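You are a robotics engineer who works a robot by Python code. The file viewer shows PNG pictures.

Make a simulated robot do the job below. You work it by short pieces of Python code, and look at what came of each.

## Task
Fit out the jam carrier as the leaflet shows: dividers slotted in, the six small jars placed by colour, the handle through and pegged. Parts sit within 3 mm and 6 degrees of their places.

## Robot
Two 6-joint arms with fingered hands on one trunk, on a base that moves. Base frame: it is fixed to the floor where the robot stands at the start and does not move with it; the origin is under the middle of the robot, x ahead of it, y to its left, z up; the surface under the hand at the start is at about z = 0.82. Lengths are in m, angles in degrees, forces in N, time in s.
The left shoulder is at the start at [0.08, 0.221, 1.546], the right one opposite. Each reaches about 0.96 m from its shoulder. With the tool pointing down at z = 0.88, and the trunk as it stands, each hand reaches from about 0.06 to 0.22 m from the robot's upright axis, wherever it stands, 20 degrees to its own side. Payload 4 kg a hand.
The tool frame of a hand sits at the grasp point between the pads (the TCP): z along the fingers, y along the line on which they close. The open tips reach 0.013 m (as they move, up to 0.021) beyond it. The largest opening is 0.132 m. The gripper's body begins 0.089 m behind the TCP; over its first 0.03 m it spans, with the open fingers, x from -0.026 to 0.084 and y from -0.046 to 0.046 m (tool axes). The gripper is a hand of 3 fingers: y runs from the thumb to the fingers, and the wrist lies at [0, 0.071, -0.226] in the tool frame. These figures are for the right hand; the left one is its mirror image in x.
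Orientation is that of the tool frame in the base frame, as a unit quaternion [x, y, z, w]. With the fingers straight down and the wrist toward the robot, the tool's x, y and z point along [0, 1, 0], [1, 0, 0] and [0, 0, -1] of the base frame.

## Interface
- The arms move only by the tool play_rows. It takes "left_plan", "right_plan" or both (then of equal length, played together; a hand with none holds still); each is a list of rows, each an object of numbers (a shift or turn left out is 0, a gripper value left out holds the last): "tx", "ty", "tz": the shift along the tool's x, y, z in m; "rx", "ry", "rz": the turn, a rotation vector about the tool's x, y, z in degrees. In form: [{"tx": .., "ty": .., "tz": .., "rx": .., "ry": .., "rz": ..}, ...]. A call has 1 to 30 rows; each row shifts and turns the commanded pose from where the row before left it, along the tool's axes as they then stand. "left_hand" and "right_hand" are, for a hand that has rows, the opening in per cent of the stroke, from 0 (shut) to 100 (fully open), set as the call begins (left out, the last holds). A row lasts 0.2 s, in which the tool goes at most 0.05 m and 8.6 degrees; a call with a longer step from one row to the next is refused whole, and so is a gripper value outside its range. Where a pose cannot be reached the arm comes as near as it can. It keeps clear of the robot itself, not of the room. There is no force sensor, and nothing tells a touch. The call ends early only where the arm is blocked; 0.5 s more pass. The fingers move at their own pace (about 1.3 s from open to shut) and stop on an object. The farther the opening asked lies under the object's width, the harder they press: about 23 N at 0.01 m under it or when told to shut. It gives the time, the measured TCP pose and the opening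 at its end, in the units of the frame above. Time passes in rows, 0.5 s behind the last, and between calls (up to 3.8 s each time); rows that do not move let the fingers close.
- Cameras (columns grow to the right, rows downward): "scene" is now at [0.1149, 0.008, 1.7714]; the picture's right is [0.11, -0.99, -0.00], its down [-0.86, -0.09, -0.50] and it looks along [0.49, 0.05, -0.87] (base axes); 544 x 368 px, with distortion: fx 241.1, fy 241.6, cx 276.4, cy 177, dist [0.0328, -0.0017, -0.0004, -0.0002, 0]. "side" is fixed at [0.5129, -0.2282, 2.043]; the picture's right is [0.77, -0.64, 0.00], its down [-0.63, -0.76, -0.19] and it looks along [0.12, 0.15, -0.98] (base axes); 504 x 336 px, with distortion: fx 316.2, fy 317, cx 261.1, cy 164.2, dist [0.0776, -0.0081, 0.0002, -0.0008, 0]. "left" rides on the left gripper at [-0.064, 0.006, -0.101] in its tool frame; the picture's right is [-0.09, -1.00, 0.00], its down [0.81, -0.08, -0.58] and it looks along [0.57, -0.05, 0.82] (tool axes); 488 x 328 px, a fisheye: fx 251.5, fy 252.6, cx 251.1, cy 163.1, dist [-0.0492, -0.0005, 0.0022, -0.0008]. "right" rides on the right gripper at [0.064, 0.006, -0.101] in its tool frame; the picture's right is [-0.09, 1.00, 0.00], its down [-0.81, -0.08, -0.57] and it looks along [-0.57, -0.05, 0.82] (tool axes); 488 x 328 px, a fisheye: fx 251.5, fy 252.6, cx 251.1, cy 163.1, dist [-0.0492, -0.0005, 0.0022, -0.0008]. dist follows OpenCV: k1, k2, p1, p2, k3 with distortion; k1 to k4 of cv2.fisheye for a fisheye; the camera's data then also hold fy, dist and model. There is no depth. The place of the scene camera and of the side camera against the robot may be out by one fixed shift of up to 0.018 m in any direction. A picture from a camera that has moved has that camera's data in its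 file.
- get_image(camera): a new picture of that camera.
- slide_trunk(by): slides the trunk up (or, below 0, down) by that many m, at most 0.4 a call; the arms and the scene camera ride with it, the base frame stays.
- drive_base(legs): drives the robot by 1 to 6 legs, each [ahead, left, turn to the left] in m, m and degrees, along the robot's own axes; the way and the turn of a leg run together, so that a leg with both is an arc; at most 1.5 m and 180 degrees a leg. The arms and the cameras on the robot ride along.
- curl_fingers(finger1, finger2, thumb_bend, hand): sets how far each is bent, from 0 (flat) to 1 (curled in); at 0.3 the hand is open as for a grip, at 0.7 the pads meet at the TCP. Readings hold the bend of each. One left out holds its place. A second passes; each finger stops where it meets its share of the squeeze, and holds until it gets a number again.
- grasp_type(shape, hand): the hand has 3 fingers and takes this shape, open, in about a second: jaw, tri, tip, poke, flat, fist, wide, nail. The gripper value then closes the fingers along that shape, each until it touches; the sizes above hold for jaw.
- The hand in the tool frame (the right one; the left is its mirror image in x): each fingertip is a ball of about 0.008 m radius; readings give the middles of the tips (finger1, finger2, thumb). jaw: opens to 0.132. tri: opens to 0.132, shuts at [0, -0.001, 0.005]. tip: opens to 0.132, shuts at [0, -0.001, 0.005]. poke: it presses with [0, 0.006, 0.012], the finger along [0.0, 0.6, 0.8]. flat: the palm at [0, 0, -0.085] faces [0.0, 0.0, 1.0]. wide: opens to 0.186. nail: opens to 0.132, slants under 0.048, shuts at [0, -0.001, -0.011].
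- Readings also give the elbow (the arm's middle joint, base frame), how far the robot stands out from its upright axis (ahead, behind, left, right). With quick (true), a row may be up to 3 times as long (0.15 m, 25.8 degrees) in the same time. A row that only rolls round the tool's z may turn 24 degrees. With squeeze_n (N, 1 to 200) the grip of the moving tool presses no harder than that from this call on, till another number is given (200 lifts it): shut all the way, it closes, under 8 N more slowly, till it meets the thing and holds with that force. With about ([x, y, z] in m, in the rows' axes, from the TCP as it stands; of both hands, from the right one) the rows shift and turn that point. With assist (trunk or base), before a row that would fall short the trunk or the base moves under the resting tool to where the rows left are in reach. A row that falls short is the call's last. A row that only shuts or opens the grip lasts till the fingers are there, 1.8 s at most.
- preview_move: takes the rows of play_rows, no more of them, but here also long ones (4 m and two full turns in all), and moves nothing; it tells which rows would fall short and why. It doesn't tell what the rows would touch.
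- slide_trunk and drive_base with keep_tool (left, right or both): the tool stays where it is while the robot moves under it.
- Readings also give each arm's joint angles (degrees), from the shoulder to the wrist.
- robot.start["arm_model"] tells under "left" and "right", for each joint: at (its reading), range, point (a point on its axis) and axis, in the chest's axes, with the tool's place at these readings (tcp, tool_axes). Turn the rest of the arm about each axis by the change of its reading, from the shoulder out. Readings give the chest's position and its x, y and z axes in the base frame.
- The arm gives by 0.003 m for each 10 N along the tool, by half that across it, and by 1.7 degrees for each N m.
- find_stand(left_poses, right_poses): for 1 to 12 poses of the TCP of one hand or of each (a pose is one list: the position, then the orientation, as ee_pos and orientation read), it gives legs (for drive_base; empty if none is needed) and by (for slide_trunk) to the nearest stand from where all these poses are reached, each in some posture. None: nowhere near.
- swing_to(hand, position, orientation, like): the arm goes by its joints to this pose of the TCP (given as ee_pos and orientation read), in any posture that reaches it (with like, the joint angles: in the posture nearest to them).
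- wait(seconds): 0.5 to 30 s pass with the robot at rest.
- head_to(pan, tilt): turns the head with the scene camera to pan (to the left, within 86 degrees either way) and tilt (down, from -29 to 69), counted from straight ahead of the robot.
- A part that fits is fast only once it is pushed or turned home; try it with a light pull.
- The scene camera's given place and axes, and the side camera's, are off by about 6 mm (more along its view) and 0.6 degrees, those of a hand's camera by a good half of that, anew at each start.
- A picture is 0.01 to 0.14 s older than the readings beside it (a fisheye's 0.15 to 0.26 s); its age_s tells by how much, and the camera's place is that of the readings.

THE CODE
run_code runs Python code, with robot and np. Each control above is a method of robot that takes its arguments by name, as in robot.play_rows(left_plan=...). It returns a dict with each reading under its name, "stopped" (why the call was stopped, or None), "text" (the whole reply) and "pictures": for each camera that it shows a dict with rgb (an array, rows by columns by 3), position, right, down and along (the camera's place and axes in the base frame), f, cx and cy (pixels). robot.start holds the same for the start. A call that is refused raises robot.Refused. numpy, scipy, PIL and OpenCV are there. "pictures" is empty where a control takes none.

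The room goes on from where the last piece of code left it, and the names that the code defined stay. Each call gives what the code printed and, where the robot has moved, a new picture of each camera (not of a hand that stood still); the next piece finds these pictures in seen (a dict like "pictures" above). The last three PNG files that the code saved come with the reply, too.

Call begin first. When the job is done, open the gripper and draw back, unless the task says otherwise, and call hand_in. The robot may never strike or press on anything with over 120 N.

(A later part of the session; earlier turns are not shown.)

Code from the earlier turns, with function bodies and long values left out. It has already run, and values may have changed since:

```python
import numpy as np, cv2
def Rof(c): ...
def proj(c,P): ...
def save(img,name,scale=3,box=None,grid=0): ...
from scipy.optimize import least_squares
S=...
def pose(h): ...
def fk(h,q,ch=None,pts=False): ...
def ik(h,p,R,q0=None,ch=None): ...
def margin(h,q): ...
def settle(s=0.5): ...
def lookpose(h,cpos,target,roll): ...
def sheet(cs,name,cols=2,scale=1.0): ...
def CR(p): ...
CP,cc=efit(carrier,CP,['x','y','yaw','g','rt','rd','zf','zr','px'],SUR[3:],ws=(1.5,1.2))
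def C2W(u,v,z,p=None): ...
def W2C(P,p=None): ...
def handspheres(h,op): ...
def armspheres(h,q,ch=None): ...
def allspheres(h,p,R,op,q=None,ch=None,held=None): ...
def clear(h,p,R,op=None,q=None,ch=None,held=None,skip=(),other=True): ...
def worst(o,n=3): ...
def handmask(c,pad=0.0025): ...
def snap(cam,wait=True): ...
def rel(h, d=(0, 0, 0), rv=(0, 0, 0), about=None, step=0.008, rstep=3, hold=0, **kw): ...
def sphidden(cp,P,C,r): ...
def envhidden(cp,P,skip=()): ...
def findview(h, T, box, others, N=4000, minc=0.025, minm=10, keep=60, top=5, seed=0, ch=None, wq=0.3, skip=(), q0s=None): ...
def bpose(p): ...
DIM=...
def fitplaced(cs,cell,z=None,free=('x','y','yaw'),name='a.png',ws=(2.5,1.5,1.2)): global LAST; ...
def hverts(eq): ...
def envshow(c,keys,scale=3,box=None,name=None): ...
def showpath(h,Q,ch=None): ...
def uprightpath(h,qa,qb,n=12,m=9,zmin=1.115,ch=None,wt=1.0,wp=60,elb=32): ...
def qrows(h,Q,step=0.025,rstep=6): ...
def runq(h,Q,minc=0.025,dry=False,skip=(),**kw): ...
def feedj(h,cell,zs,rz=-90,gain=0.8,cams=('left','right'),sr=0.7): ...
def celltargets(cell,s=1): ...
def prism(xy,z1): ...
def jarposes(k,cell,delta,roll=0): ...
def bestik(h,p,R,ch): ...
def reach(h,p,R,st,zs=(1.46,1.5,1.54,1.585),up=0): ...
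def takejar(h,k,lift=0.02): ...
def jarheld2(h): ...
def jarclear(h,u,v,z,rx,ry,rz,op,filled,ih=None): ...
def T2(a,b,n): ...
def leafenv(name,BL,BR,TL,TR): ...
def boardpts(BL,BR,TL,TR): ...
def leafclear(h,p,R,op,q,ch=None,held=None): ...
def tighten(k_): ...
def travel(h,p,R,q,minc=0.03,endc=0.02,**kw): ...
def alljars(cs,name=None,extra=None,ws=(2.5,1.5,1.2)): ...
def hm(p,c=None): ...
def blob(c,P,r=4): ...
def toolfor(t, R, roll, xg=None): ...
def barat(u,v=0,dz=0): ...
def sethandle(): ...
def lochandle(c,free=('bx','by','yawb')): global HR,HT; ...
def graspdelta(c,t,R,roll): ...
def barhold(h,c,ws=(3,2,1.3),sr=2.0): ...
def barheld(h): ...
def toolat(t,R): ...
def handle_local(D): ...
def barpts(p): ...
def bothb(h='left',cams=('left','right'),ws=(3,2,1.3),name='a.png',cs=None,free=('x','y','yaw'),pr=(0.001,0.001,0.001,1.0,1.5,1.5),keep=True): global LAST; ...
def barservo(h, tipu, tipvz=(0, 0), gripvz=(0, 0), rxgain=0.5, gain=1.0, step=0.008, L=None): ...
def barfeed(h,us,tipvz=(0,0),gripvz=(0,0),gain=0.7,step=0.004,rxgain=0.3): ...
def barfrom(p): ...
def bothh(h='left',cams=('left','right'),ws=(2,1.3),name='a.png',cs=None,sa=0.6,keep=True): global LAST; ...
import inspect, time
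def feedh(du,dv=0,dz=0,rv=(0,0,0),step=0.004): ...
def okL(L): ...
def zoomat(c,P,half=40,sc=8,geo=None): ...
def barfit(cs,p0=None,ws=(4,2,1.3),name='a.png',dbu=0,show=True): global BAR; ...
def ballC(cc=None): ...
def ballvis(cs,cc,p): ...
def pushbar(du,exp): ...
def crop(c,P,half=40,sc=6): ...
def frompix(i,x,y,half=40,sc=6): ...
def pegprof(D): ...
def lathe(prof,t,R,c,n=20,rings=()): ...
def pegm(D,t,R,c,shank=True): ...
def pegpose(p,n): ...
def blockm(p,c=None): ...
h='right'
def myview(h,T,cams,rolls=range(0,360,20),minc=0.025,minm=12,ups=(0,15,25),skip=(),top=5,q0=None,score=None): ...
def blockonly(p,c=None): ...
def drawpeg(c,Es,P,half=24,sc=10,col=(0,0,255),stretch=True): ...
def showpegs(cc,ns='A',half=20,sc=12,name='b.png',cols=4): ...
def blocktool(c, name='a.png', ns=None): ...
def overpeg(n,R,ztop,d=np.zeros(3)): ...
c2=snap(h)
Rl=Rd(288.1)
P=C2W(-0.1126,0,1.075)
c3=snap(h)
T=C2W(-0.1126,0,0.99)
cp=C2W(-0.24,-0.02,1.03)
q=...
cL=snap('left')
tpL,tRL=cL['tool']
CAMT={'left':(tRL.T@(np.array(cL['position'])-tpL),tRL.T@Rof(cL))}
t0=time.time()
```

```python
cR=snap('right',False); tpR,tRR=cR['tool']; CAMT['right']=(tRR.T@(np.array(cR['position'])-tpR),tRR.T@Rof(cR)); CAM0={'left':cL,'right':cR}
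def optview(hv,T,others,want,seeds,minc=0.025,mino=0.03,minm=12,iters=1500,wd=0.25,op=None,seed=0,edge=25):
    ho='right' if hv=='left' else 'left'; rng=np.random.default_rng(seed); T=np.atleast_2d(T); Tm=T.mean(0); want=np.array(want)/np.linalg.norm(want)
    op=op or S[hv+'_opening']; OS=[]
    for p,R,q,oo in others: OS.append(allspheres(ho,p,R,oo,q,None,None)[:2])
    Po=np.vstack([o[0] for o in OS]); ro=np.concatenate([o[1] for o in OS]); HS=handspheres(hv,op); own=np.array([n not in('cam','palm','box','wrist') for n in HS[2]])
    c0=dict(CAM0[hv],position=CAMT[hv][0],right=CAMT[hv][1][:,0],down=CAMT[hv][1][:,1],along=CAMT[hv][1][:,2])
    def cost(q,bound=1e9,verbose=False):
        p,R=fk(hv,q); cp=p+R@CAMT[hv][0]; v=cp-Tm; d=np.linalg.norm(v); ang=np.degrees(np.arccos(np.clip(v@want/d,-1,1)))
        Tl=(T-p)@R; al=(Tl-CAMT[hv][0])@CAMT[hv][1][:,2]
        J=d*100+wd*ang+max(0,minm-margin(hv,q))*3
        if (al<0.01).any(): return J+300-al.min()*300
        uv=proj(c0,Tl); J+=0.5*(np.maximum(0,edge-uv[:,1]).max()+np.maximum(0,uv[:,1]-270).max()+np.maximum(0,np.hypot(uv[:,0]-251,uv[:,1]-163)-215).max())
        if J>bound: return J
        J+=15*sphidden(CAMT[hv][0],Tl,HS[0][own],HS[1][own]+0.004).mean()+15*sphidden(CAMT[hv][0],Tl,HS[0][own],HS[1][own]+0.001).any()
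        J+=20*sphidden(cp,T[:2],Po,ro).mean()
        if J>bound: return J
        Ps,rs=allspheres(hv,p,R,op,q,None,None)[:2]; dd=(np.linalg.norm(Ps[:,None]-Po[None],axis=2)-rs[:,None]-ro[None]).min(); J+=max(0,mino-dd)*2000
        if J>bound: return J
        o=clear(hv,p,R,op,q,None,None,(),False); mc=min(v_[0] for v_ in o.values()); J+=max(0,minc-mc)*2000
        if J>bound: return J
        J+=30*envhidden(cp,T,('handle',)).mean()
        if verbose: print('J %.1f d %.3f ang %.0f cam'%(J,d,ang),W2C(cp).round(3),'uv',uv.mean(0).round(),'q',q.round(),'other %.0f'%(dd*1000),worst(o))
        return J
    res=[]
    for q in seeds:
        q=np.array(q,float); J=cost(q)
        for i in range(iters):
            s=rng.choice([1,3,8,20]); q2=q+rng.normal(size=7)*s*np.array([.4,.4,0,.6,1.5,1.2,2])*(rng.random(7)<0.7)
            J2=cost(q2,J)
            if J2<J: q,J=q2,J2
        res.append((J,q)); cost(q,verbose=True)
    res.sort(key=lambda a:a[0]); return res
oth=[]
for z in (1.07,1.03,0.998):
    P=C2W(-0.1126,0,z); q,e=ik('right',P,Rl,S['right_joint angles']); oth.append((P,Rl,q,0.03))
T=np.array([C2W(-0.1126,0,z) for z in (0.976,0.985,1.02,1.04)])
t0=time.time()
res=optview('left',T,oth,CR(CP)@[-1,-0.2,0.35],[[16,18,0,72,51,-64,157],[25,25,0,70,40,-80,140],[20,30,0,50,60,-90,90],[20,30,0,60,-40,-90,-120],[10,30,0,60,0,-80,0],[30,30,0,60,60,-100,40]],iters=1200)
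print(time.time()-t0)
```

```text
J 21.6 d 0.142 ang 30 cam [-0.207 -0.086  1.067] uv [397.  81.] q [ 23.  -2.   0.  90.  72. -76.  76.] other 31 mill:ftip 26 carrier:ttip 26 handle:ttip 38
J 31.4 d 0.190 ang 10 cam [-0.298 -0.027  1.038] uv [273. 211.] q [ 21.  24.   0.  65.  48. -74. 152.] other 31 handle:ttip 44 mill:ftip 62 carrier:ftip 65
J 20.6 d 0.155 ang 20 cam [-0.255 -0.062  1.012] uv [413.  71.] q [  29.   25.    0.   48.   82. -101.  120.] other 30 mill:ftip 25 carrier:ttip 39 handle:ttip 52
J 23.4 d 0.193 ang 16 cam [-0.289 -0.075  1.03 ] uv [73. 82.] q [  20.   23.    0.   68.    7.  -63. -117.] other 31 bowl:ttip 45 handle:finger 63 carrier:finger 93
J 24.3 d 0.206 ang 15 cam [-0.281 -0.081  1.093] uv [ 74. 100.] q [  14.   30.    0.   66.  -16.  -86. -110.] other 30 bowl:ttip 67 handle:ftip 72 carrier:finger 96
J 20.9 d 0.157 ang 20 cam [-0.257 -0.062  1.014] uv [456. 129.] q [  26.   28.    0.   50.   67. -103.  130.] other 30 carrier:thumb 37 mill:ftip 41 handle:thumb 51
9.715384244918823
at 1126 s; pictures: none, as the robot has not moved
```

```python
qv=res[0][1]; pv_,Rv=fk('left',qv); print(qv.round())
travel('left',pv_,Rv,qv,minc=0.03,endc=0.018)
settle(); cs=[snap(k_,False) for k_ in ('right','left')]
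tp,tR=pose('right')
sheet([drawpeg(c,[],tp+tR@[0,0.003,0.025],half=60,sc=7,stretch=False) for c in cs],'b.png',2)
```

```text
[  29.   25.    0.   48.   82. -101.  120.]
left t 1131 [0.5116 0.4696 1.0132] err [-1.1 -3.6 -2.5] 0.4 deg q [  29.   25.    0.   48.   82. -101.  120.] m 14 err 0 | mill:ftip 25 carrier:thumb 38 other:thumb/thumb 40
at 1131 s; pictures: scene, left, side, b.png
```

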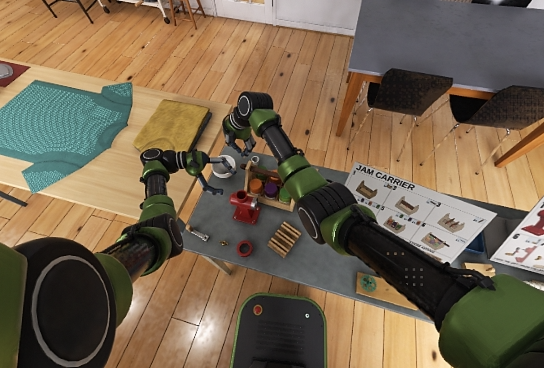

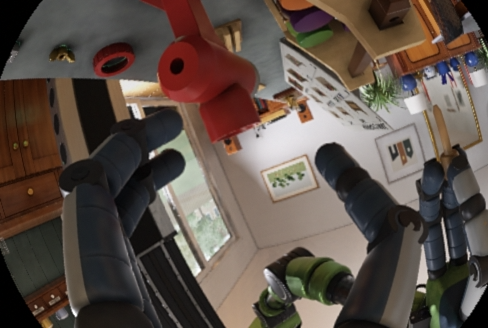

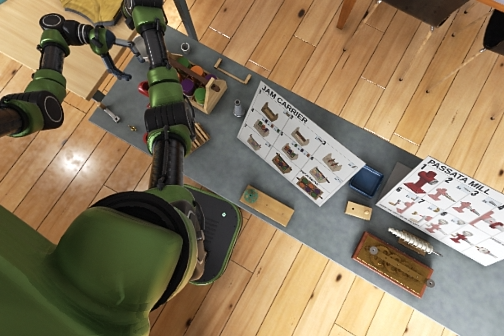

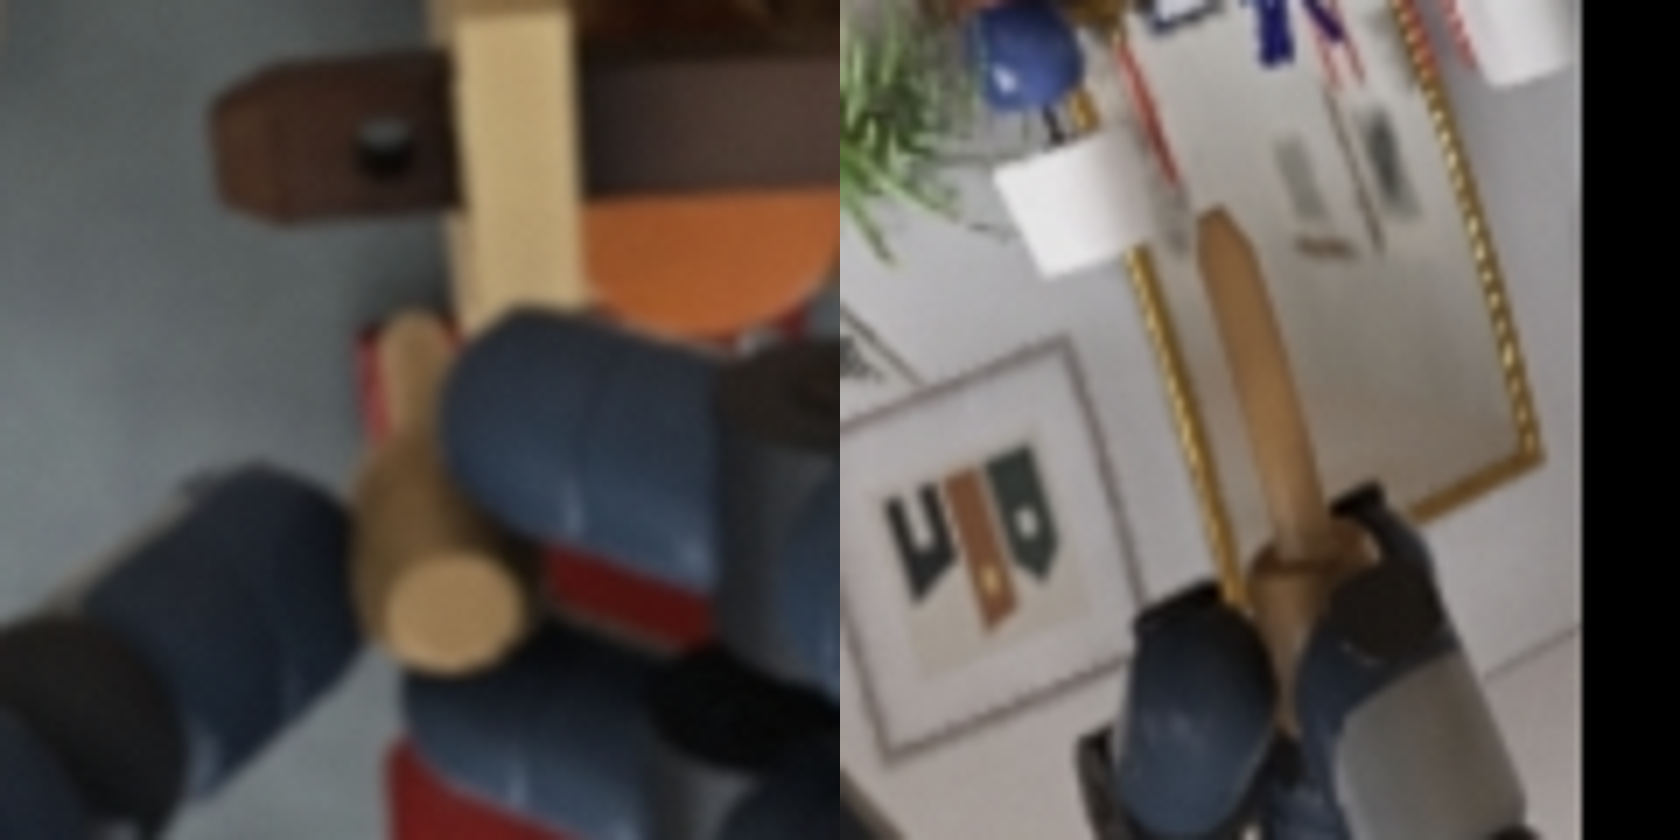

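```python
h='right'
p,cc=barfit(cs,name='a.png',ws=(3,2,1.3))
def toolvis(c,cf):
    tp,tR=c['tool']; dR=Rof(cf)@Rof(c).T; return np.array(cf['position'])+dR@(tp-c['position']),dR@tR
print([ (np.array(a['position'])-b['position']).round(4) for a,b in zip(cc,cs)])
P0=tp+tR@[0,0.003,0.025]
def pick(c0,x,y,half=60,sc=7):
    u,v=proj(c0,P0); return np.array([int(u)-half+x/sc-0.5,int(v)-half+y/sc-0.5])
tp2,tR2=toolvis(cs[0],cc[0])
def f(x):
    o=tp2+tR2@x[:3]; ax=tR2@np.array([x[3],x[4],1]); ax/=np.linalg.norm(ax); sl,hl=x[5:7]
    r=[proj(cc[1],o+ax*sl)-pick(cs[1],372,210),proj(cc[1],o)-pick(cs[1],472,548),proj(cc[0],o-ax*hl)-pick(cs[0],457,612),proj(cc[0],o+ax*(sl-0.001))-pick(cs[0],413,322),[(x[2]-hl+0.003)*1000*0.5]]
    return np.concatenate(r)
r=least_squares(f,[0.001,0.003,0.02,0,0,0.03,0.023]); print(r.x.round(4),r.fun.round(2))
```

```text
t 1131 centre u -0.0 hole1 [-0.5 -0.6] hole2 [-0.7 -0.8] roll 0.10 | carrier d -0.3 0.9 0.02
[array([-0.0003, -0.0001, -0.0004]), array([0.0003, 0.0001, 0.0002])]
[ 0.0019  0.0035  0.0127  0.0021 -0.0389  0.0301  0.0174] [ 0.26 -0.08 -0.77  0.17 -0.17 -0.34  0.   -0.01 -0.87]
at 1131 s; pictures: a.png
```

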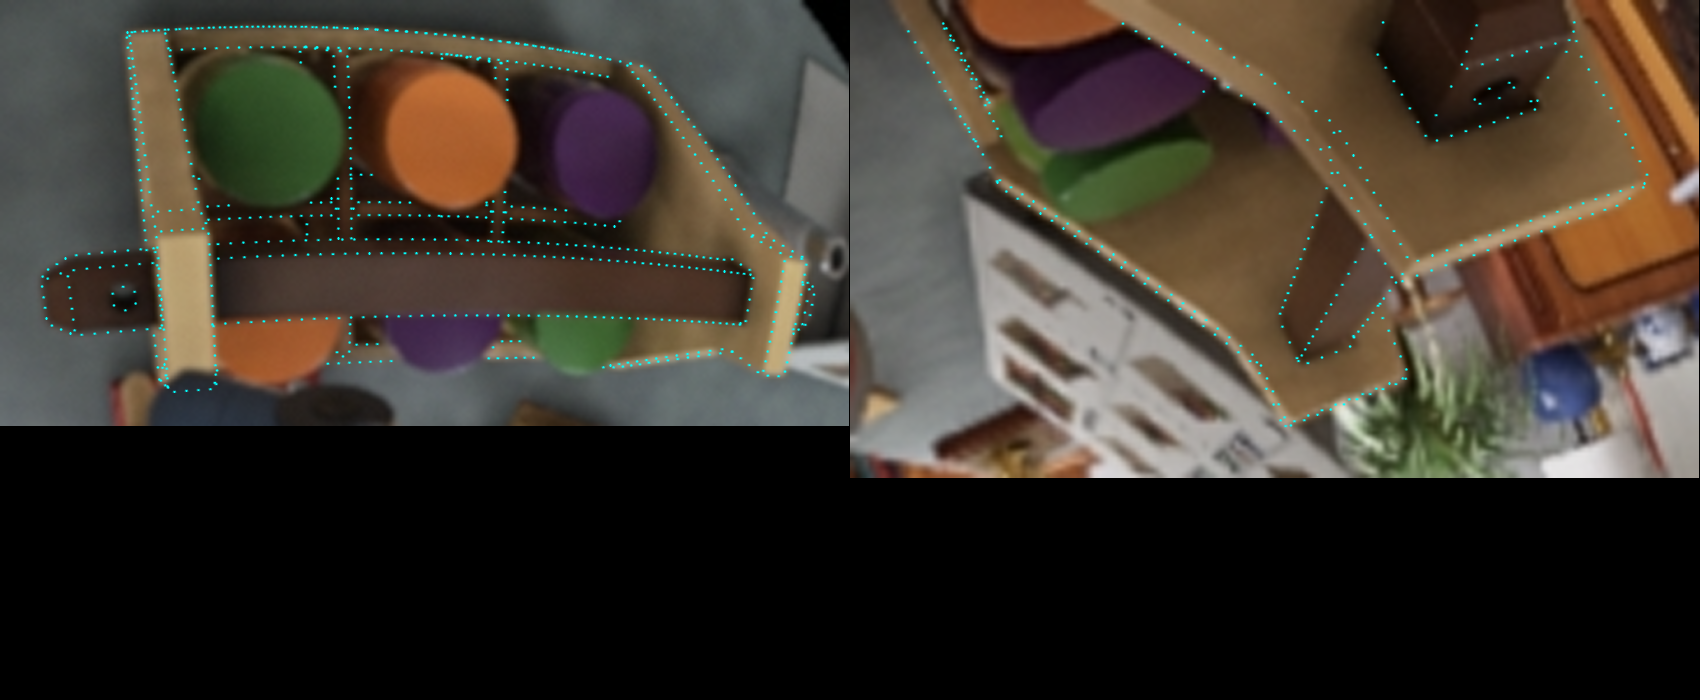

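```python
PEG=dict(hl=0.0174,sl=0.030,rs=0.0027,tp=0.35,tl=0.0045,r0=0.005,r1=0.0066,r2=0.007,r3=0.0063,r4=0.0043)
from scipy.ndimage import map_coordinates, gaussian_filter
def pegsamples(D,o,ax,c,own):
    # outline points (3D) with a second point along the outline, for the parts that this camera sees
    ax=ax/np.linalg.norm(ax); v=np.array(c['position'])-o; e1=v-ax*(v@ax); e1/=np.linalg.norm(e1); e2=np.cross(ax,e1); out=[]
    s0=D.get('s0own',0.016) if own else 0.004
    for s in np.linspace(s0,D['sl']-D['tl']-0.0005,8 if own else 12):
        for sg in(-1,1): P=o+ax*s+sg*e2*D['rs']; out.append((P,P+ax*0.001))
    if own:
        for a in np.arange(16)*np.pi/8:
            f=lambda a:o-ax*D['hl']+D['r4']*(np.cos(a)*e1+np.sin(a)*e2); out.append((f(a),f(a+0.1)))
        for a in(-0.6,-0.3,0,0.3,0.6):
            f=lambda a:o+ax*(D['sl']-D['tl'])+D['rs']*(np.cos(a)*e1+np.sin(a)*e2); out.append((f(a),f(a+0.1)))
    else:
        for t in(0.25,0.5,0.75):
            for sg in(-1,1):
                f=lambda t:o+ax*(D['sl']-D['tl']*(1-t))+sg*e2*D['rs']*(1-t+t*D['tp']); out.append((f(t),f(t+0.1)))
        for y in(-0.0002,0,0.0002): P=o+ax*D['sl']+e2*y; out.append((P,P+e2*0.001))
    return np.array(out)
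def edgeoff(img,uv,nrm,w):
    s=np.arange(-w-1,w+1.01,0.25); P=uv[:,None]+nrm[:,None]*s[None,:,None]
    V=np.stack([map_coordinates(img[...,k],[P[...,1],P[...,0]],order=1,mode='nearest') for k in range(3)],-1)
    g=np.linalg.norm(V[:,4:]-V[:,:-4],axis=2); s=s[2:-2]; gw=g*np.exp(-0.5*(s/(w*1.2))**2); i=gw.argmax(1); ok=(i>0)&(i<len(s)-1); i=np.clip(i,1,len(s)-2); r=np.arange(len(i))
    a,b,c_=g[r,i-1],g[r,i],g[r,i+1]; d=np.clip(0.5*(a-c_)/(a-2*b+c_-1e-9),-1,1)
    return s[i]+d*0.25,np.where(ok,np.clip(b/12,0,1),0)
def pegfit(cc,tp,tR,x0,shape=(),ws=(2.5,1.5,1.2),sig=(0.001,0.001,0.001,0.03,0.03),zmin=None,hcam='right'):
    imgs=[gaussian_filter(c['rgb'].astype(float),(0.5,0.5,0)) for c in cc]; x=np.r_[x0,[PEG[k] for k in shape]]
    def geo(x):
        D=dict(PEG,**dict(zip(shape,x[5:]))); o=tp+tR@x[:3]; ax=tR@np.array([x[3],x[4],1]); return [pegsamples(D,o,ax,c,c['cam']==hcam) for c in cc]
    for w in ws:
        obs=[]
        for c,im,G in zip(cc,imgs,geo(x)):
            uv=proj(c,G[:,0]); t=proj(c,G[:,1])-uv; t/=np.linalg.norm(t,axis=1)[:,None]; n=np.c_[-t[:,1],t[:,0]]; off,wt=edgeoff(im,uv,n,w)
            if c['cam']==hcam:
                ft=np.array(S[hcam+'_fingertips'])@tR.T+tp; wt=wt*~sphidden(np.array(c['position']),G[:,0],ft,np.full(3,0.0088))
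            if zmin: wt=wt*(G[:,0,2]>zmin)
            obs.append((uv+n*off[:,None],n,wt))
        def f(x):
            r=[((proj(c,G[:,0])-m)*n).sum(1)*wt/0.4 for c,G,(m,n,wt) in zip(cc,geo(x),obs)]
            return np.concatenate(r+[(x[:5]-x0)/sig,(x[5:]-[PEG[k] for k in shape])/0.001])
        r=least_squares(f,x,loss='soft_l1',x_scale=np.r_[[0.001]*3,0.03,0.03,[0.001]*len(shape)]); x=r.x
    return x,geo(x),np.median(np.abs(r.fun))*0.4
def pegdraw(cc,Gs,P,extra=[],half=45,sc=9,name='b.png'):
    ims=[]
    for c,G in zip(cc,Gs):
        a=drawpeg(c,[],P,half,sc,stretch=False); u,v=proj(c,P); x0,y0=int(u)-half,int(v)-half
        a=np.ascontiguousarray((255*(a/255.)**0.75).astype(np.uint8))
        for uv in proj(c,G[:,0]): cv2.circle(a,tuple(((uv-[x0,y0]+.5)*sc).round().astype(int).tolist()),2,(0,255,255),-1)
        for Q in extra:
            for uv in proj(c,Q): cv2.circle(a,tuple(((uv-[x0,y0]+.5)*sc).round().astype(int).tolist()),1,(0,255,0),-1)
        ims.append(a)
    sheet(ims,name,len(ims))
XP=r.x[:5].copy()
x,Gs,e=pegfit(cc,tp2,tR2,XP,shape=('rs','r4','tl'),sig=(0.001,0.001,0.0005,0.03,0.03)); print(x.round(4),e)
pegdraw(cc,Gs,tp2+tR2@[0,0.003,0.022])
```

```text
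[ 0.0013  0.0032  0.0128  0.005  -0.0449  0.0029  0.0046  0.0048] 0.1340722696991211
at 1131 s; pictures: b.png
```

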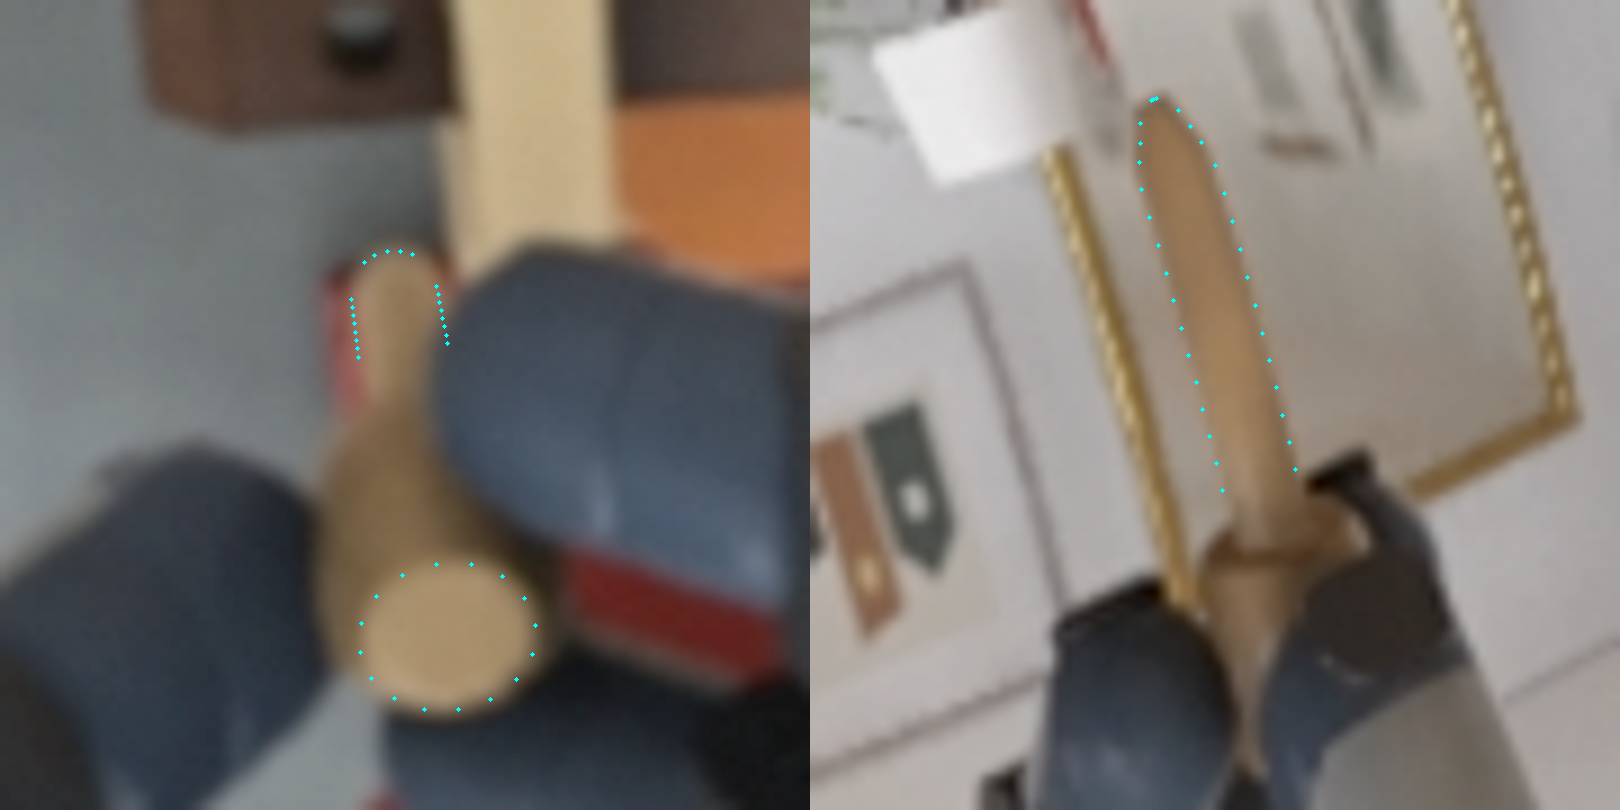

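```python
PEG.update(rs=0.00285,r4=0.0046,tl=0.0048); XP=x[:5].copy()
def pegmeas(sd,cams=('right','left'),name='b.png',sig=(0.0007,0.0007,0.0007,0.02,0.02),keep=True):
    global XP,PL
    settle(); cs=[snap(k_,False) for k_ in cams]
    p,cc=barfit(cs,name=None,ws=(2.5,1.5,1.2)); tp2,tR2=toolvis(cs[0],cc[0])
    t,R=bpose(p); hole=t+R@[sd*DIM['handle']['hx'] if 'handle' in DIM else sd*0.1126,0,0]
    x,Gs,e=pegfit(cc,tp2,tR2,XP,sig=sig,zmin=hole[2]+0.001)
    o=tp2+tR2@x[:3]; ax=tR2@np.array([x[3],x[4],1]); ax/=np.linalg.norm(ax); tip=o+ax*PEG['sl']; Rc=CR(p)
    a=Rc.T@ax; dt=Rc.T@(tip-hole); at=Rc.T@(o-hole); ath=at-a*at[2]/a[2]
    ft=np.array(S['right_fingertips'])@tR2.T+tp2
    print('  tip-hole',(dt*1000).round(1),'axis at hole',(ath[:2]*1000).round(1),'lean(top) u,v deg',(-np.degrees(a[:2])).round(1),'| in hand d',((x[:3]-XP[:3])*1000).round(1),np.degrees(x[3:]-XP[3:]).round(1),'| balls over panel top',((ft[:,2]-0.008-0.9884)*1000).round(1),'open',S['right_opening'])
    if name: pegdraw(cc,Gs,(o+tip)/2*0.6+hole*0.4,[hole+0.0035*np.c_[np.cos(np.arange(24)*np.pi/12),np.sin(np.arange(24)*np.pi/12),np.zeros(24)]],name=name)
    if keep: XP=x.copy()
    PL=dict(p=p,cc=cc,cs=cs,tip=tip,ax=ax,hole=hole,x=x,dt=dt,ath=ath); return PL
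def pegmove(dz,gain=1.0,rgain=1.0,off=(0,0),step=0.004):
    L=PL; Rc=CR(L['p']); d=Rc@np.r_[gain*(np.array(off)/1000-L['dt'][:2]),dz/1000-L['dt'][2]]; rv=np.degrees(np.cross(L['ax'],[0,0,-1.]))*rgain
    tp,tR=pose('right'); x=L['x']; ax=np.array([x[3],x[4],1]); ab=tp+tR@(x[:3]+ax/np.linalg.norm(ax)*PEG['sl'])
    print('  -> move',(Rc.T@d*1000).round(1),'rot',(Rc.T@rv).round(1)); return rel('right',d,rv,about=ab,step=step)
print(DIM.get('handle'))
L=pegmeas(-1,name=None)
pegmove(18,step=0.008)
L=pegmeas(-1)
```

```text
{'l': 0.1334, 'w': 0.009, 't': 0.0138, 'ch': 0.0072, 'hx': 0.1126, 'hr': 0.0034, 'cw': 0.003}
t 1132 centre u -0.1 hole1 [-0.4 -0.6] hole2 [-0.6 -0.8] roll 0.11 | carrier d -0.4 0.9 0.02
  tip-hole [ 1.3  2.1 53.9] axis at hole [-1.2  2.1] lean(top) u,v deg [ 2.6 -0. ] | in hand d [-0.1 -0.1  0.1] [-0.  -0.2] | balls over panel top [70.1 69.6 69.9] open 0.0057
  -> move [ -1.3  -2.1 -35.9] rot [-0.  -2.6  0. ]
t 1134 centre u -0.2 hole1 [-0.5 -0.6] hole2 [-0.7 -0.8] roll 0.15 | carrier d -0.4 0.6 0.03
  tip-hole [ 0.5 -0.6 18.7] axis at hole [ 0.5 -0.6] lean(top) u,v deg [-0.   0.1] | in hand d [-0.1  0.   0.2] [0. 0.] | balls over panel top [35.6 35.  34.5] open 0.0057
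at 1134 s; pictures: scene, right, side, b.png
```

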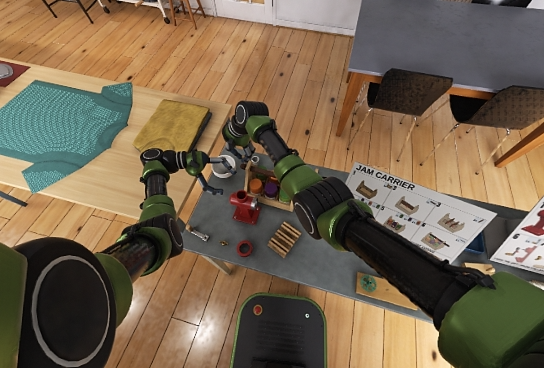

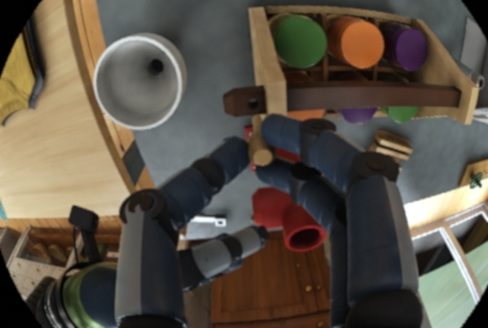

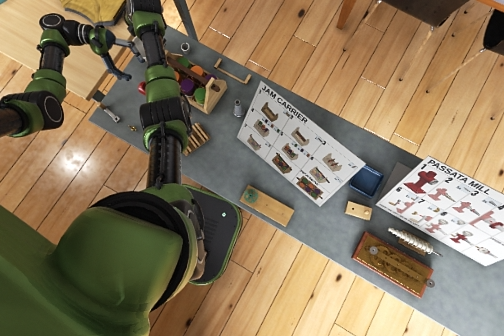

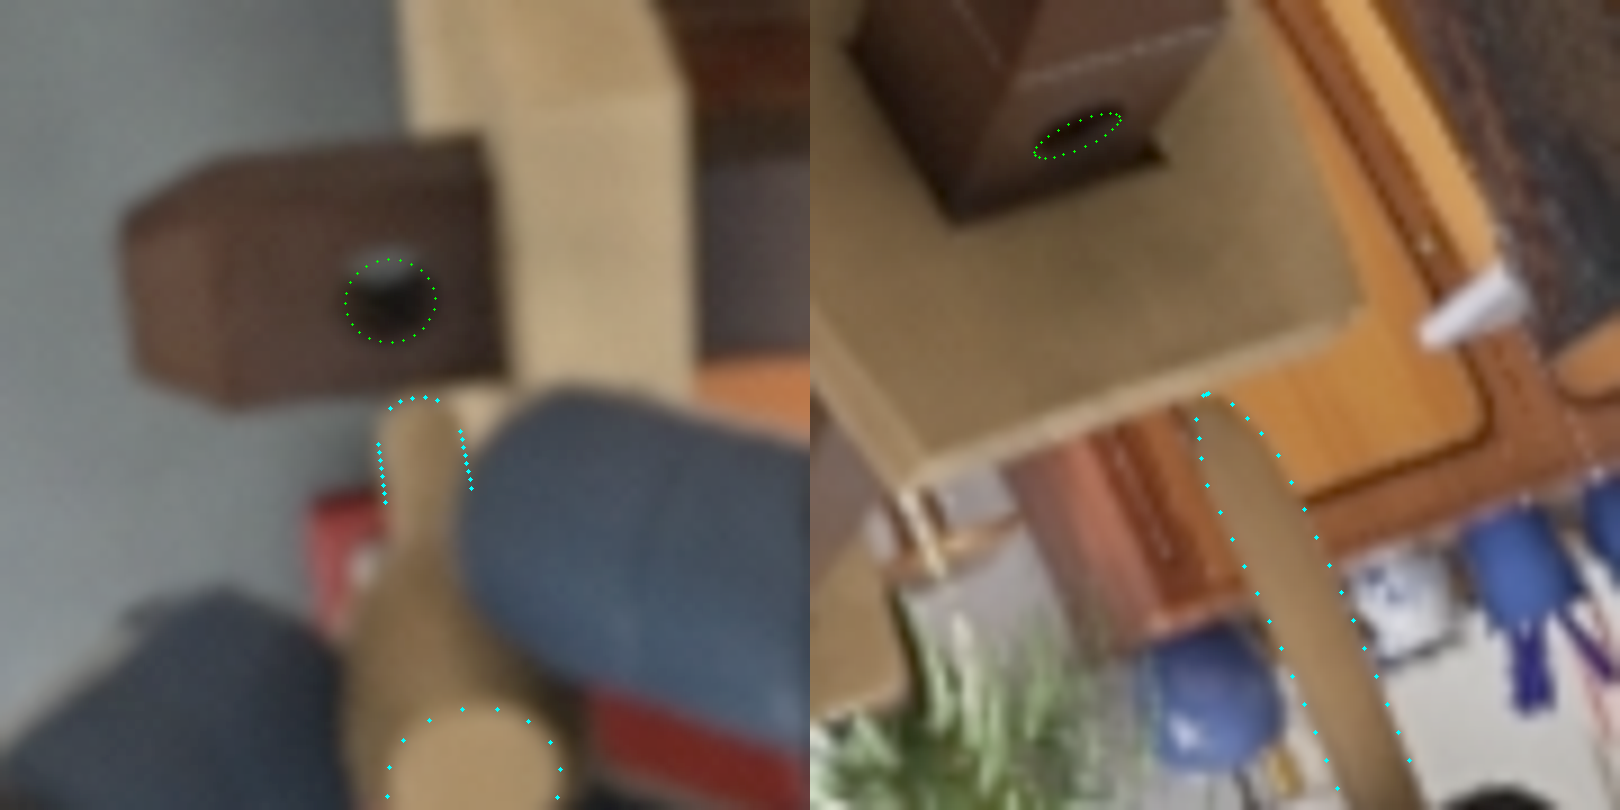

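```python
pegmove(2,off=(0,0.4),rgain=0)
L=pegmeas(-1)
```

```text
-> move [ -0.5   1.  -16.7] rot [0. 0. 0.]
t 1136 centre u -0.2 hole1 [-0.6 -0.6] hole2 [-0.6 -0.9] roll 0.23 | carrier d -0.7 0.7 0.07
  tip-hole [-0.5  0.7  2.2] axis at hole [-0.5  0.7] lean(top) u,v deg [-0.1  0.1] | in hand d [-0.   0.1 -0. ] [-0.   0.1] | balls over panel top [19.1 18.5 18. ] open 0.0057
at 1136 s; pictures: scene, right, side, b.png
```

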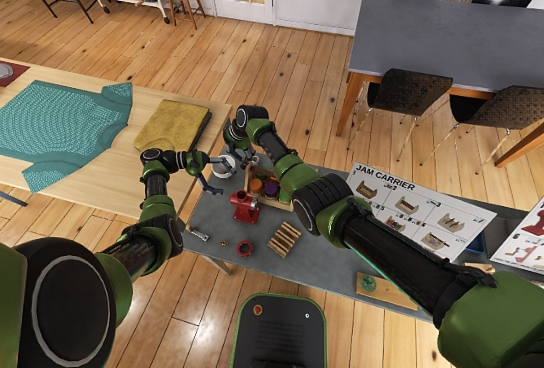

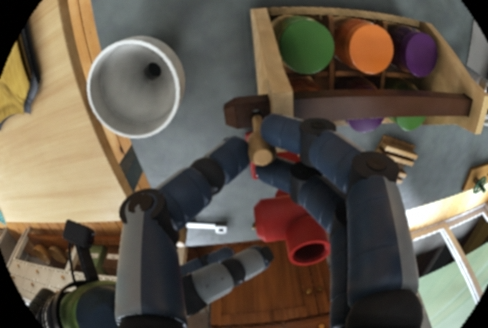

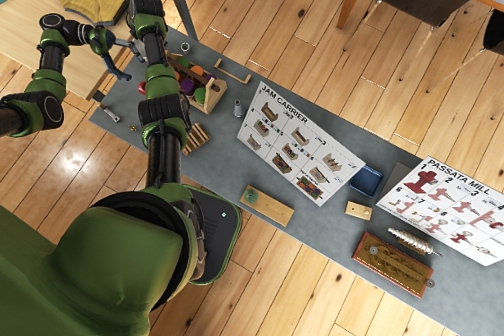

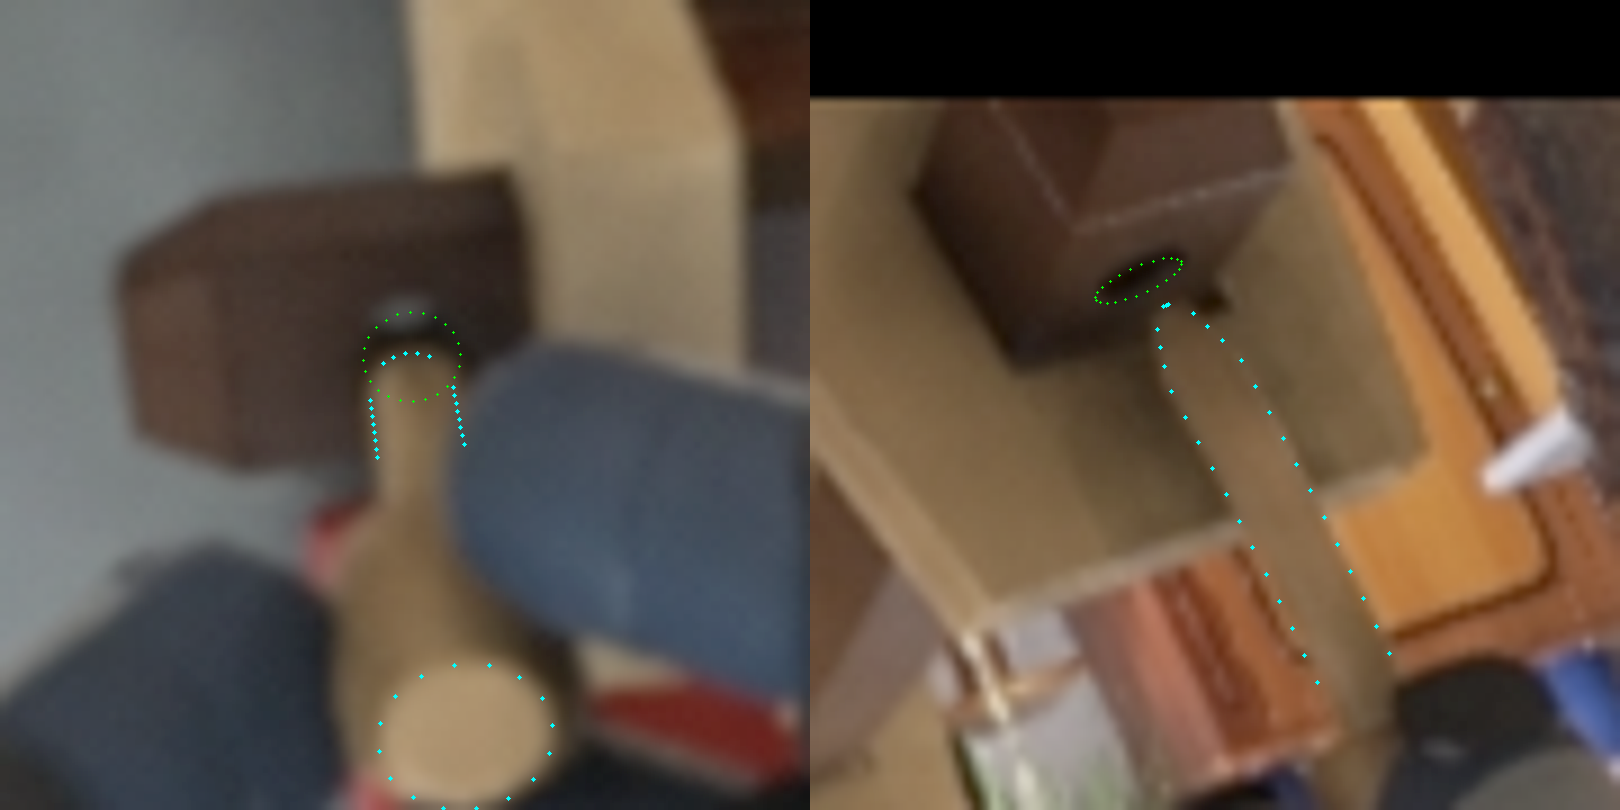

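```python
pegmove(-7,off=(-0.2,0.6),rgain=0,step=0.002)
L=pegmeas(-1)
```

```text
-> move [ 0.3 -0.1 -9.2] rot [0. 0. 0.]
t 1138 centre u 0.2 hole1 [-0.5 -0.6] hole2 [-0.7 -0.9] roll 0.25 | carrier d -0.1 0.5 0.07
  tip-hole [ 0.2  0.8 -6.8] axis at hole [0.3 0.7] lean(top) u,v deg [ 0.7 -0.1] | in hand d [ 0.2 -0.1 -0.2] [ 0.3 -0.8] | balls over panel top [9.8 9.2 8.7] open 0.0057
at 1138 s; pictures: scene, right, side, b.png
```

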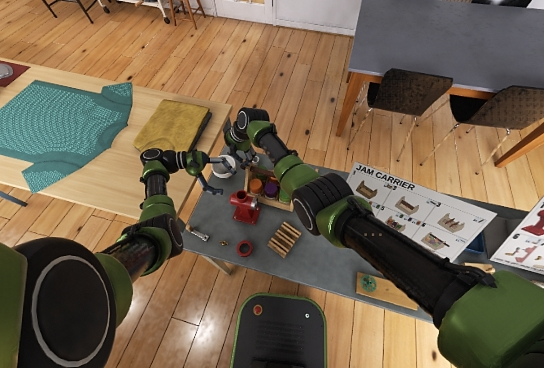

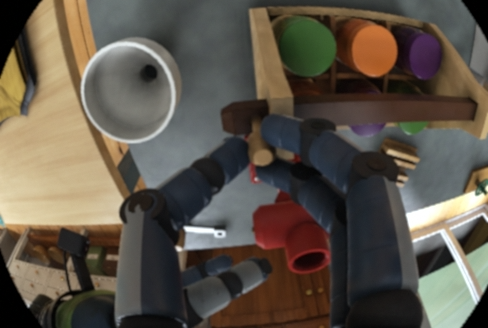

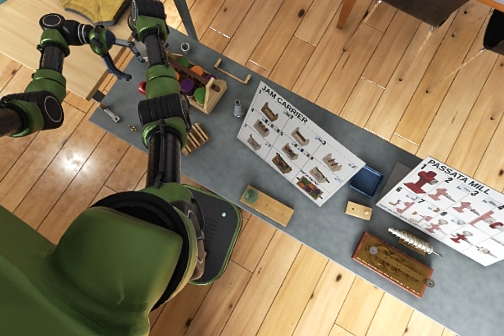

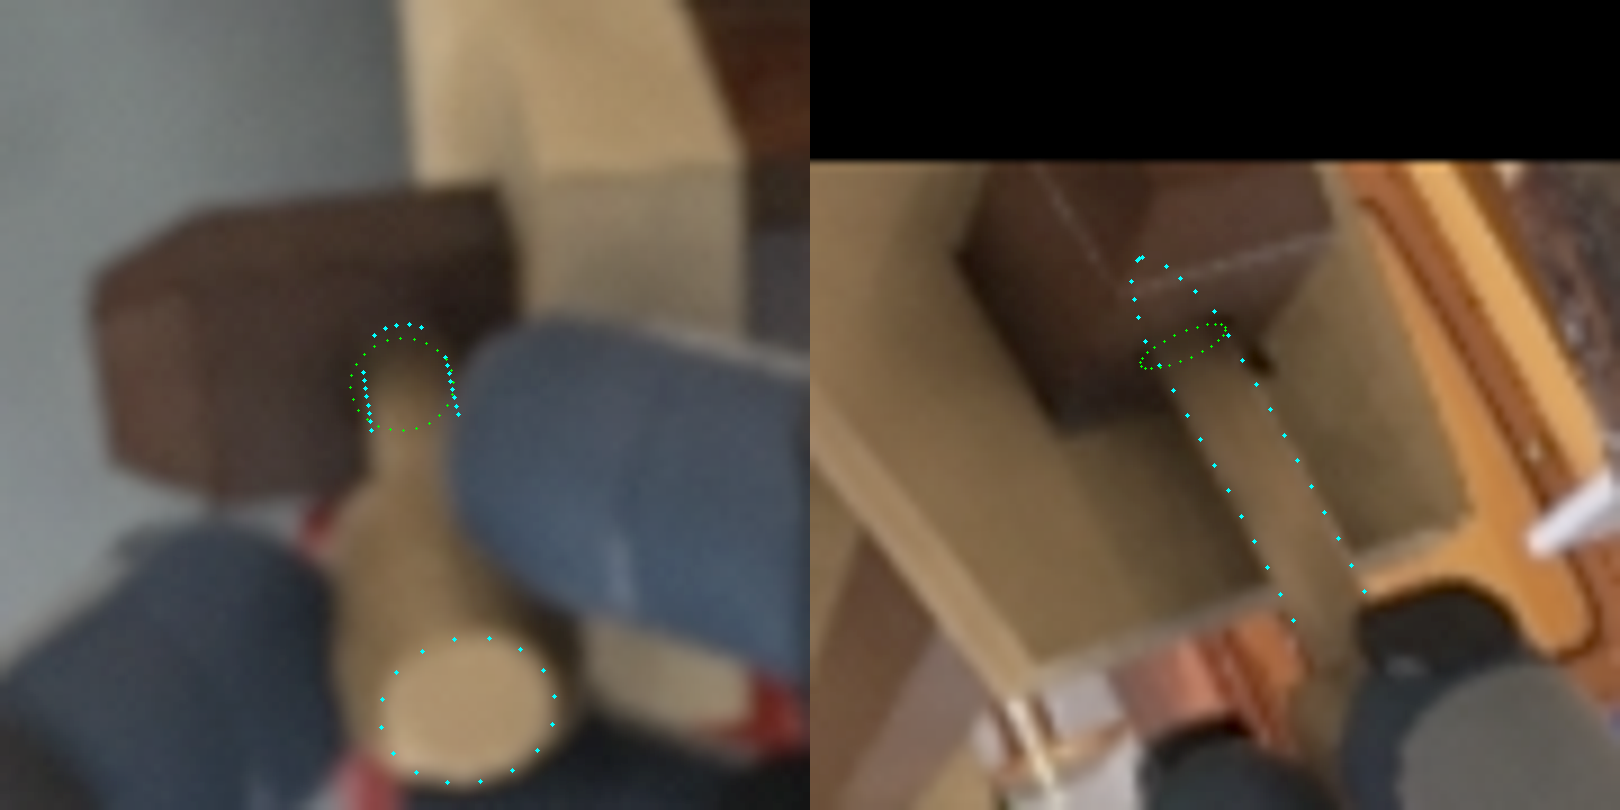

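```python
rel(h,CR(CP)@np.array([-0.0004,-0.0001,-0.0065]),step=0.002)
L=pegmeas(-1)
sheet([drawpeg(c,[],C2W(-0.108,0,0.99),half=50,sc=8,stretch=True) for c in L['cc']],'c.png',2)
```

```text
t 1140 centre u 0.8 hole1 [-0.6 -0.6] hole2 [-0.8 -0.9] roll 0.31 | carrier d 0.2 0.7 0.07
  tip-hole [ -0.5   0.4 -13.1] axis at hole [-0.4  0.5] lean(top) u,v deg [0.5 0.4] | in hand d [-0.2 -0.1  0.1] [-0.6  0.3] | balls over panel top [3.7 3.1 2.5] open 0.0057
at 1140 s; pictures: scene, right, side, b.png, c.png
```

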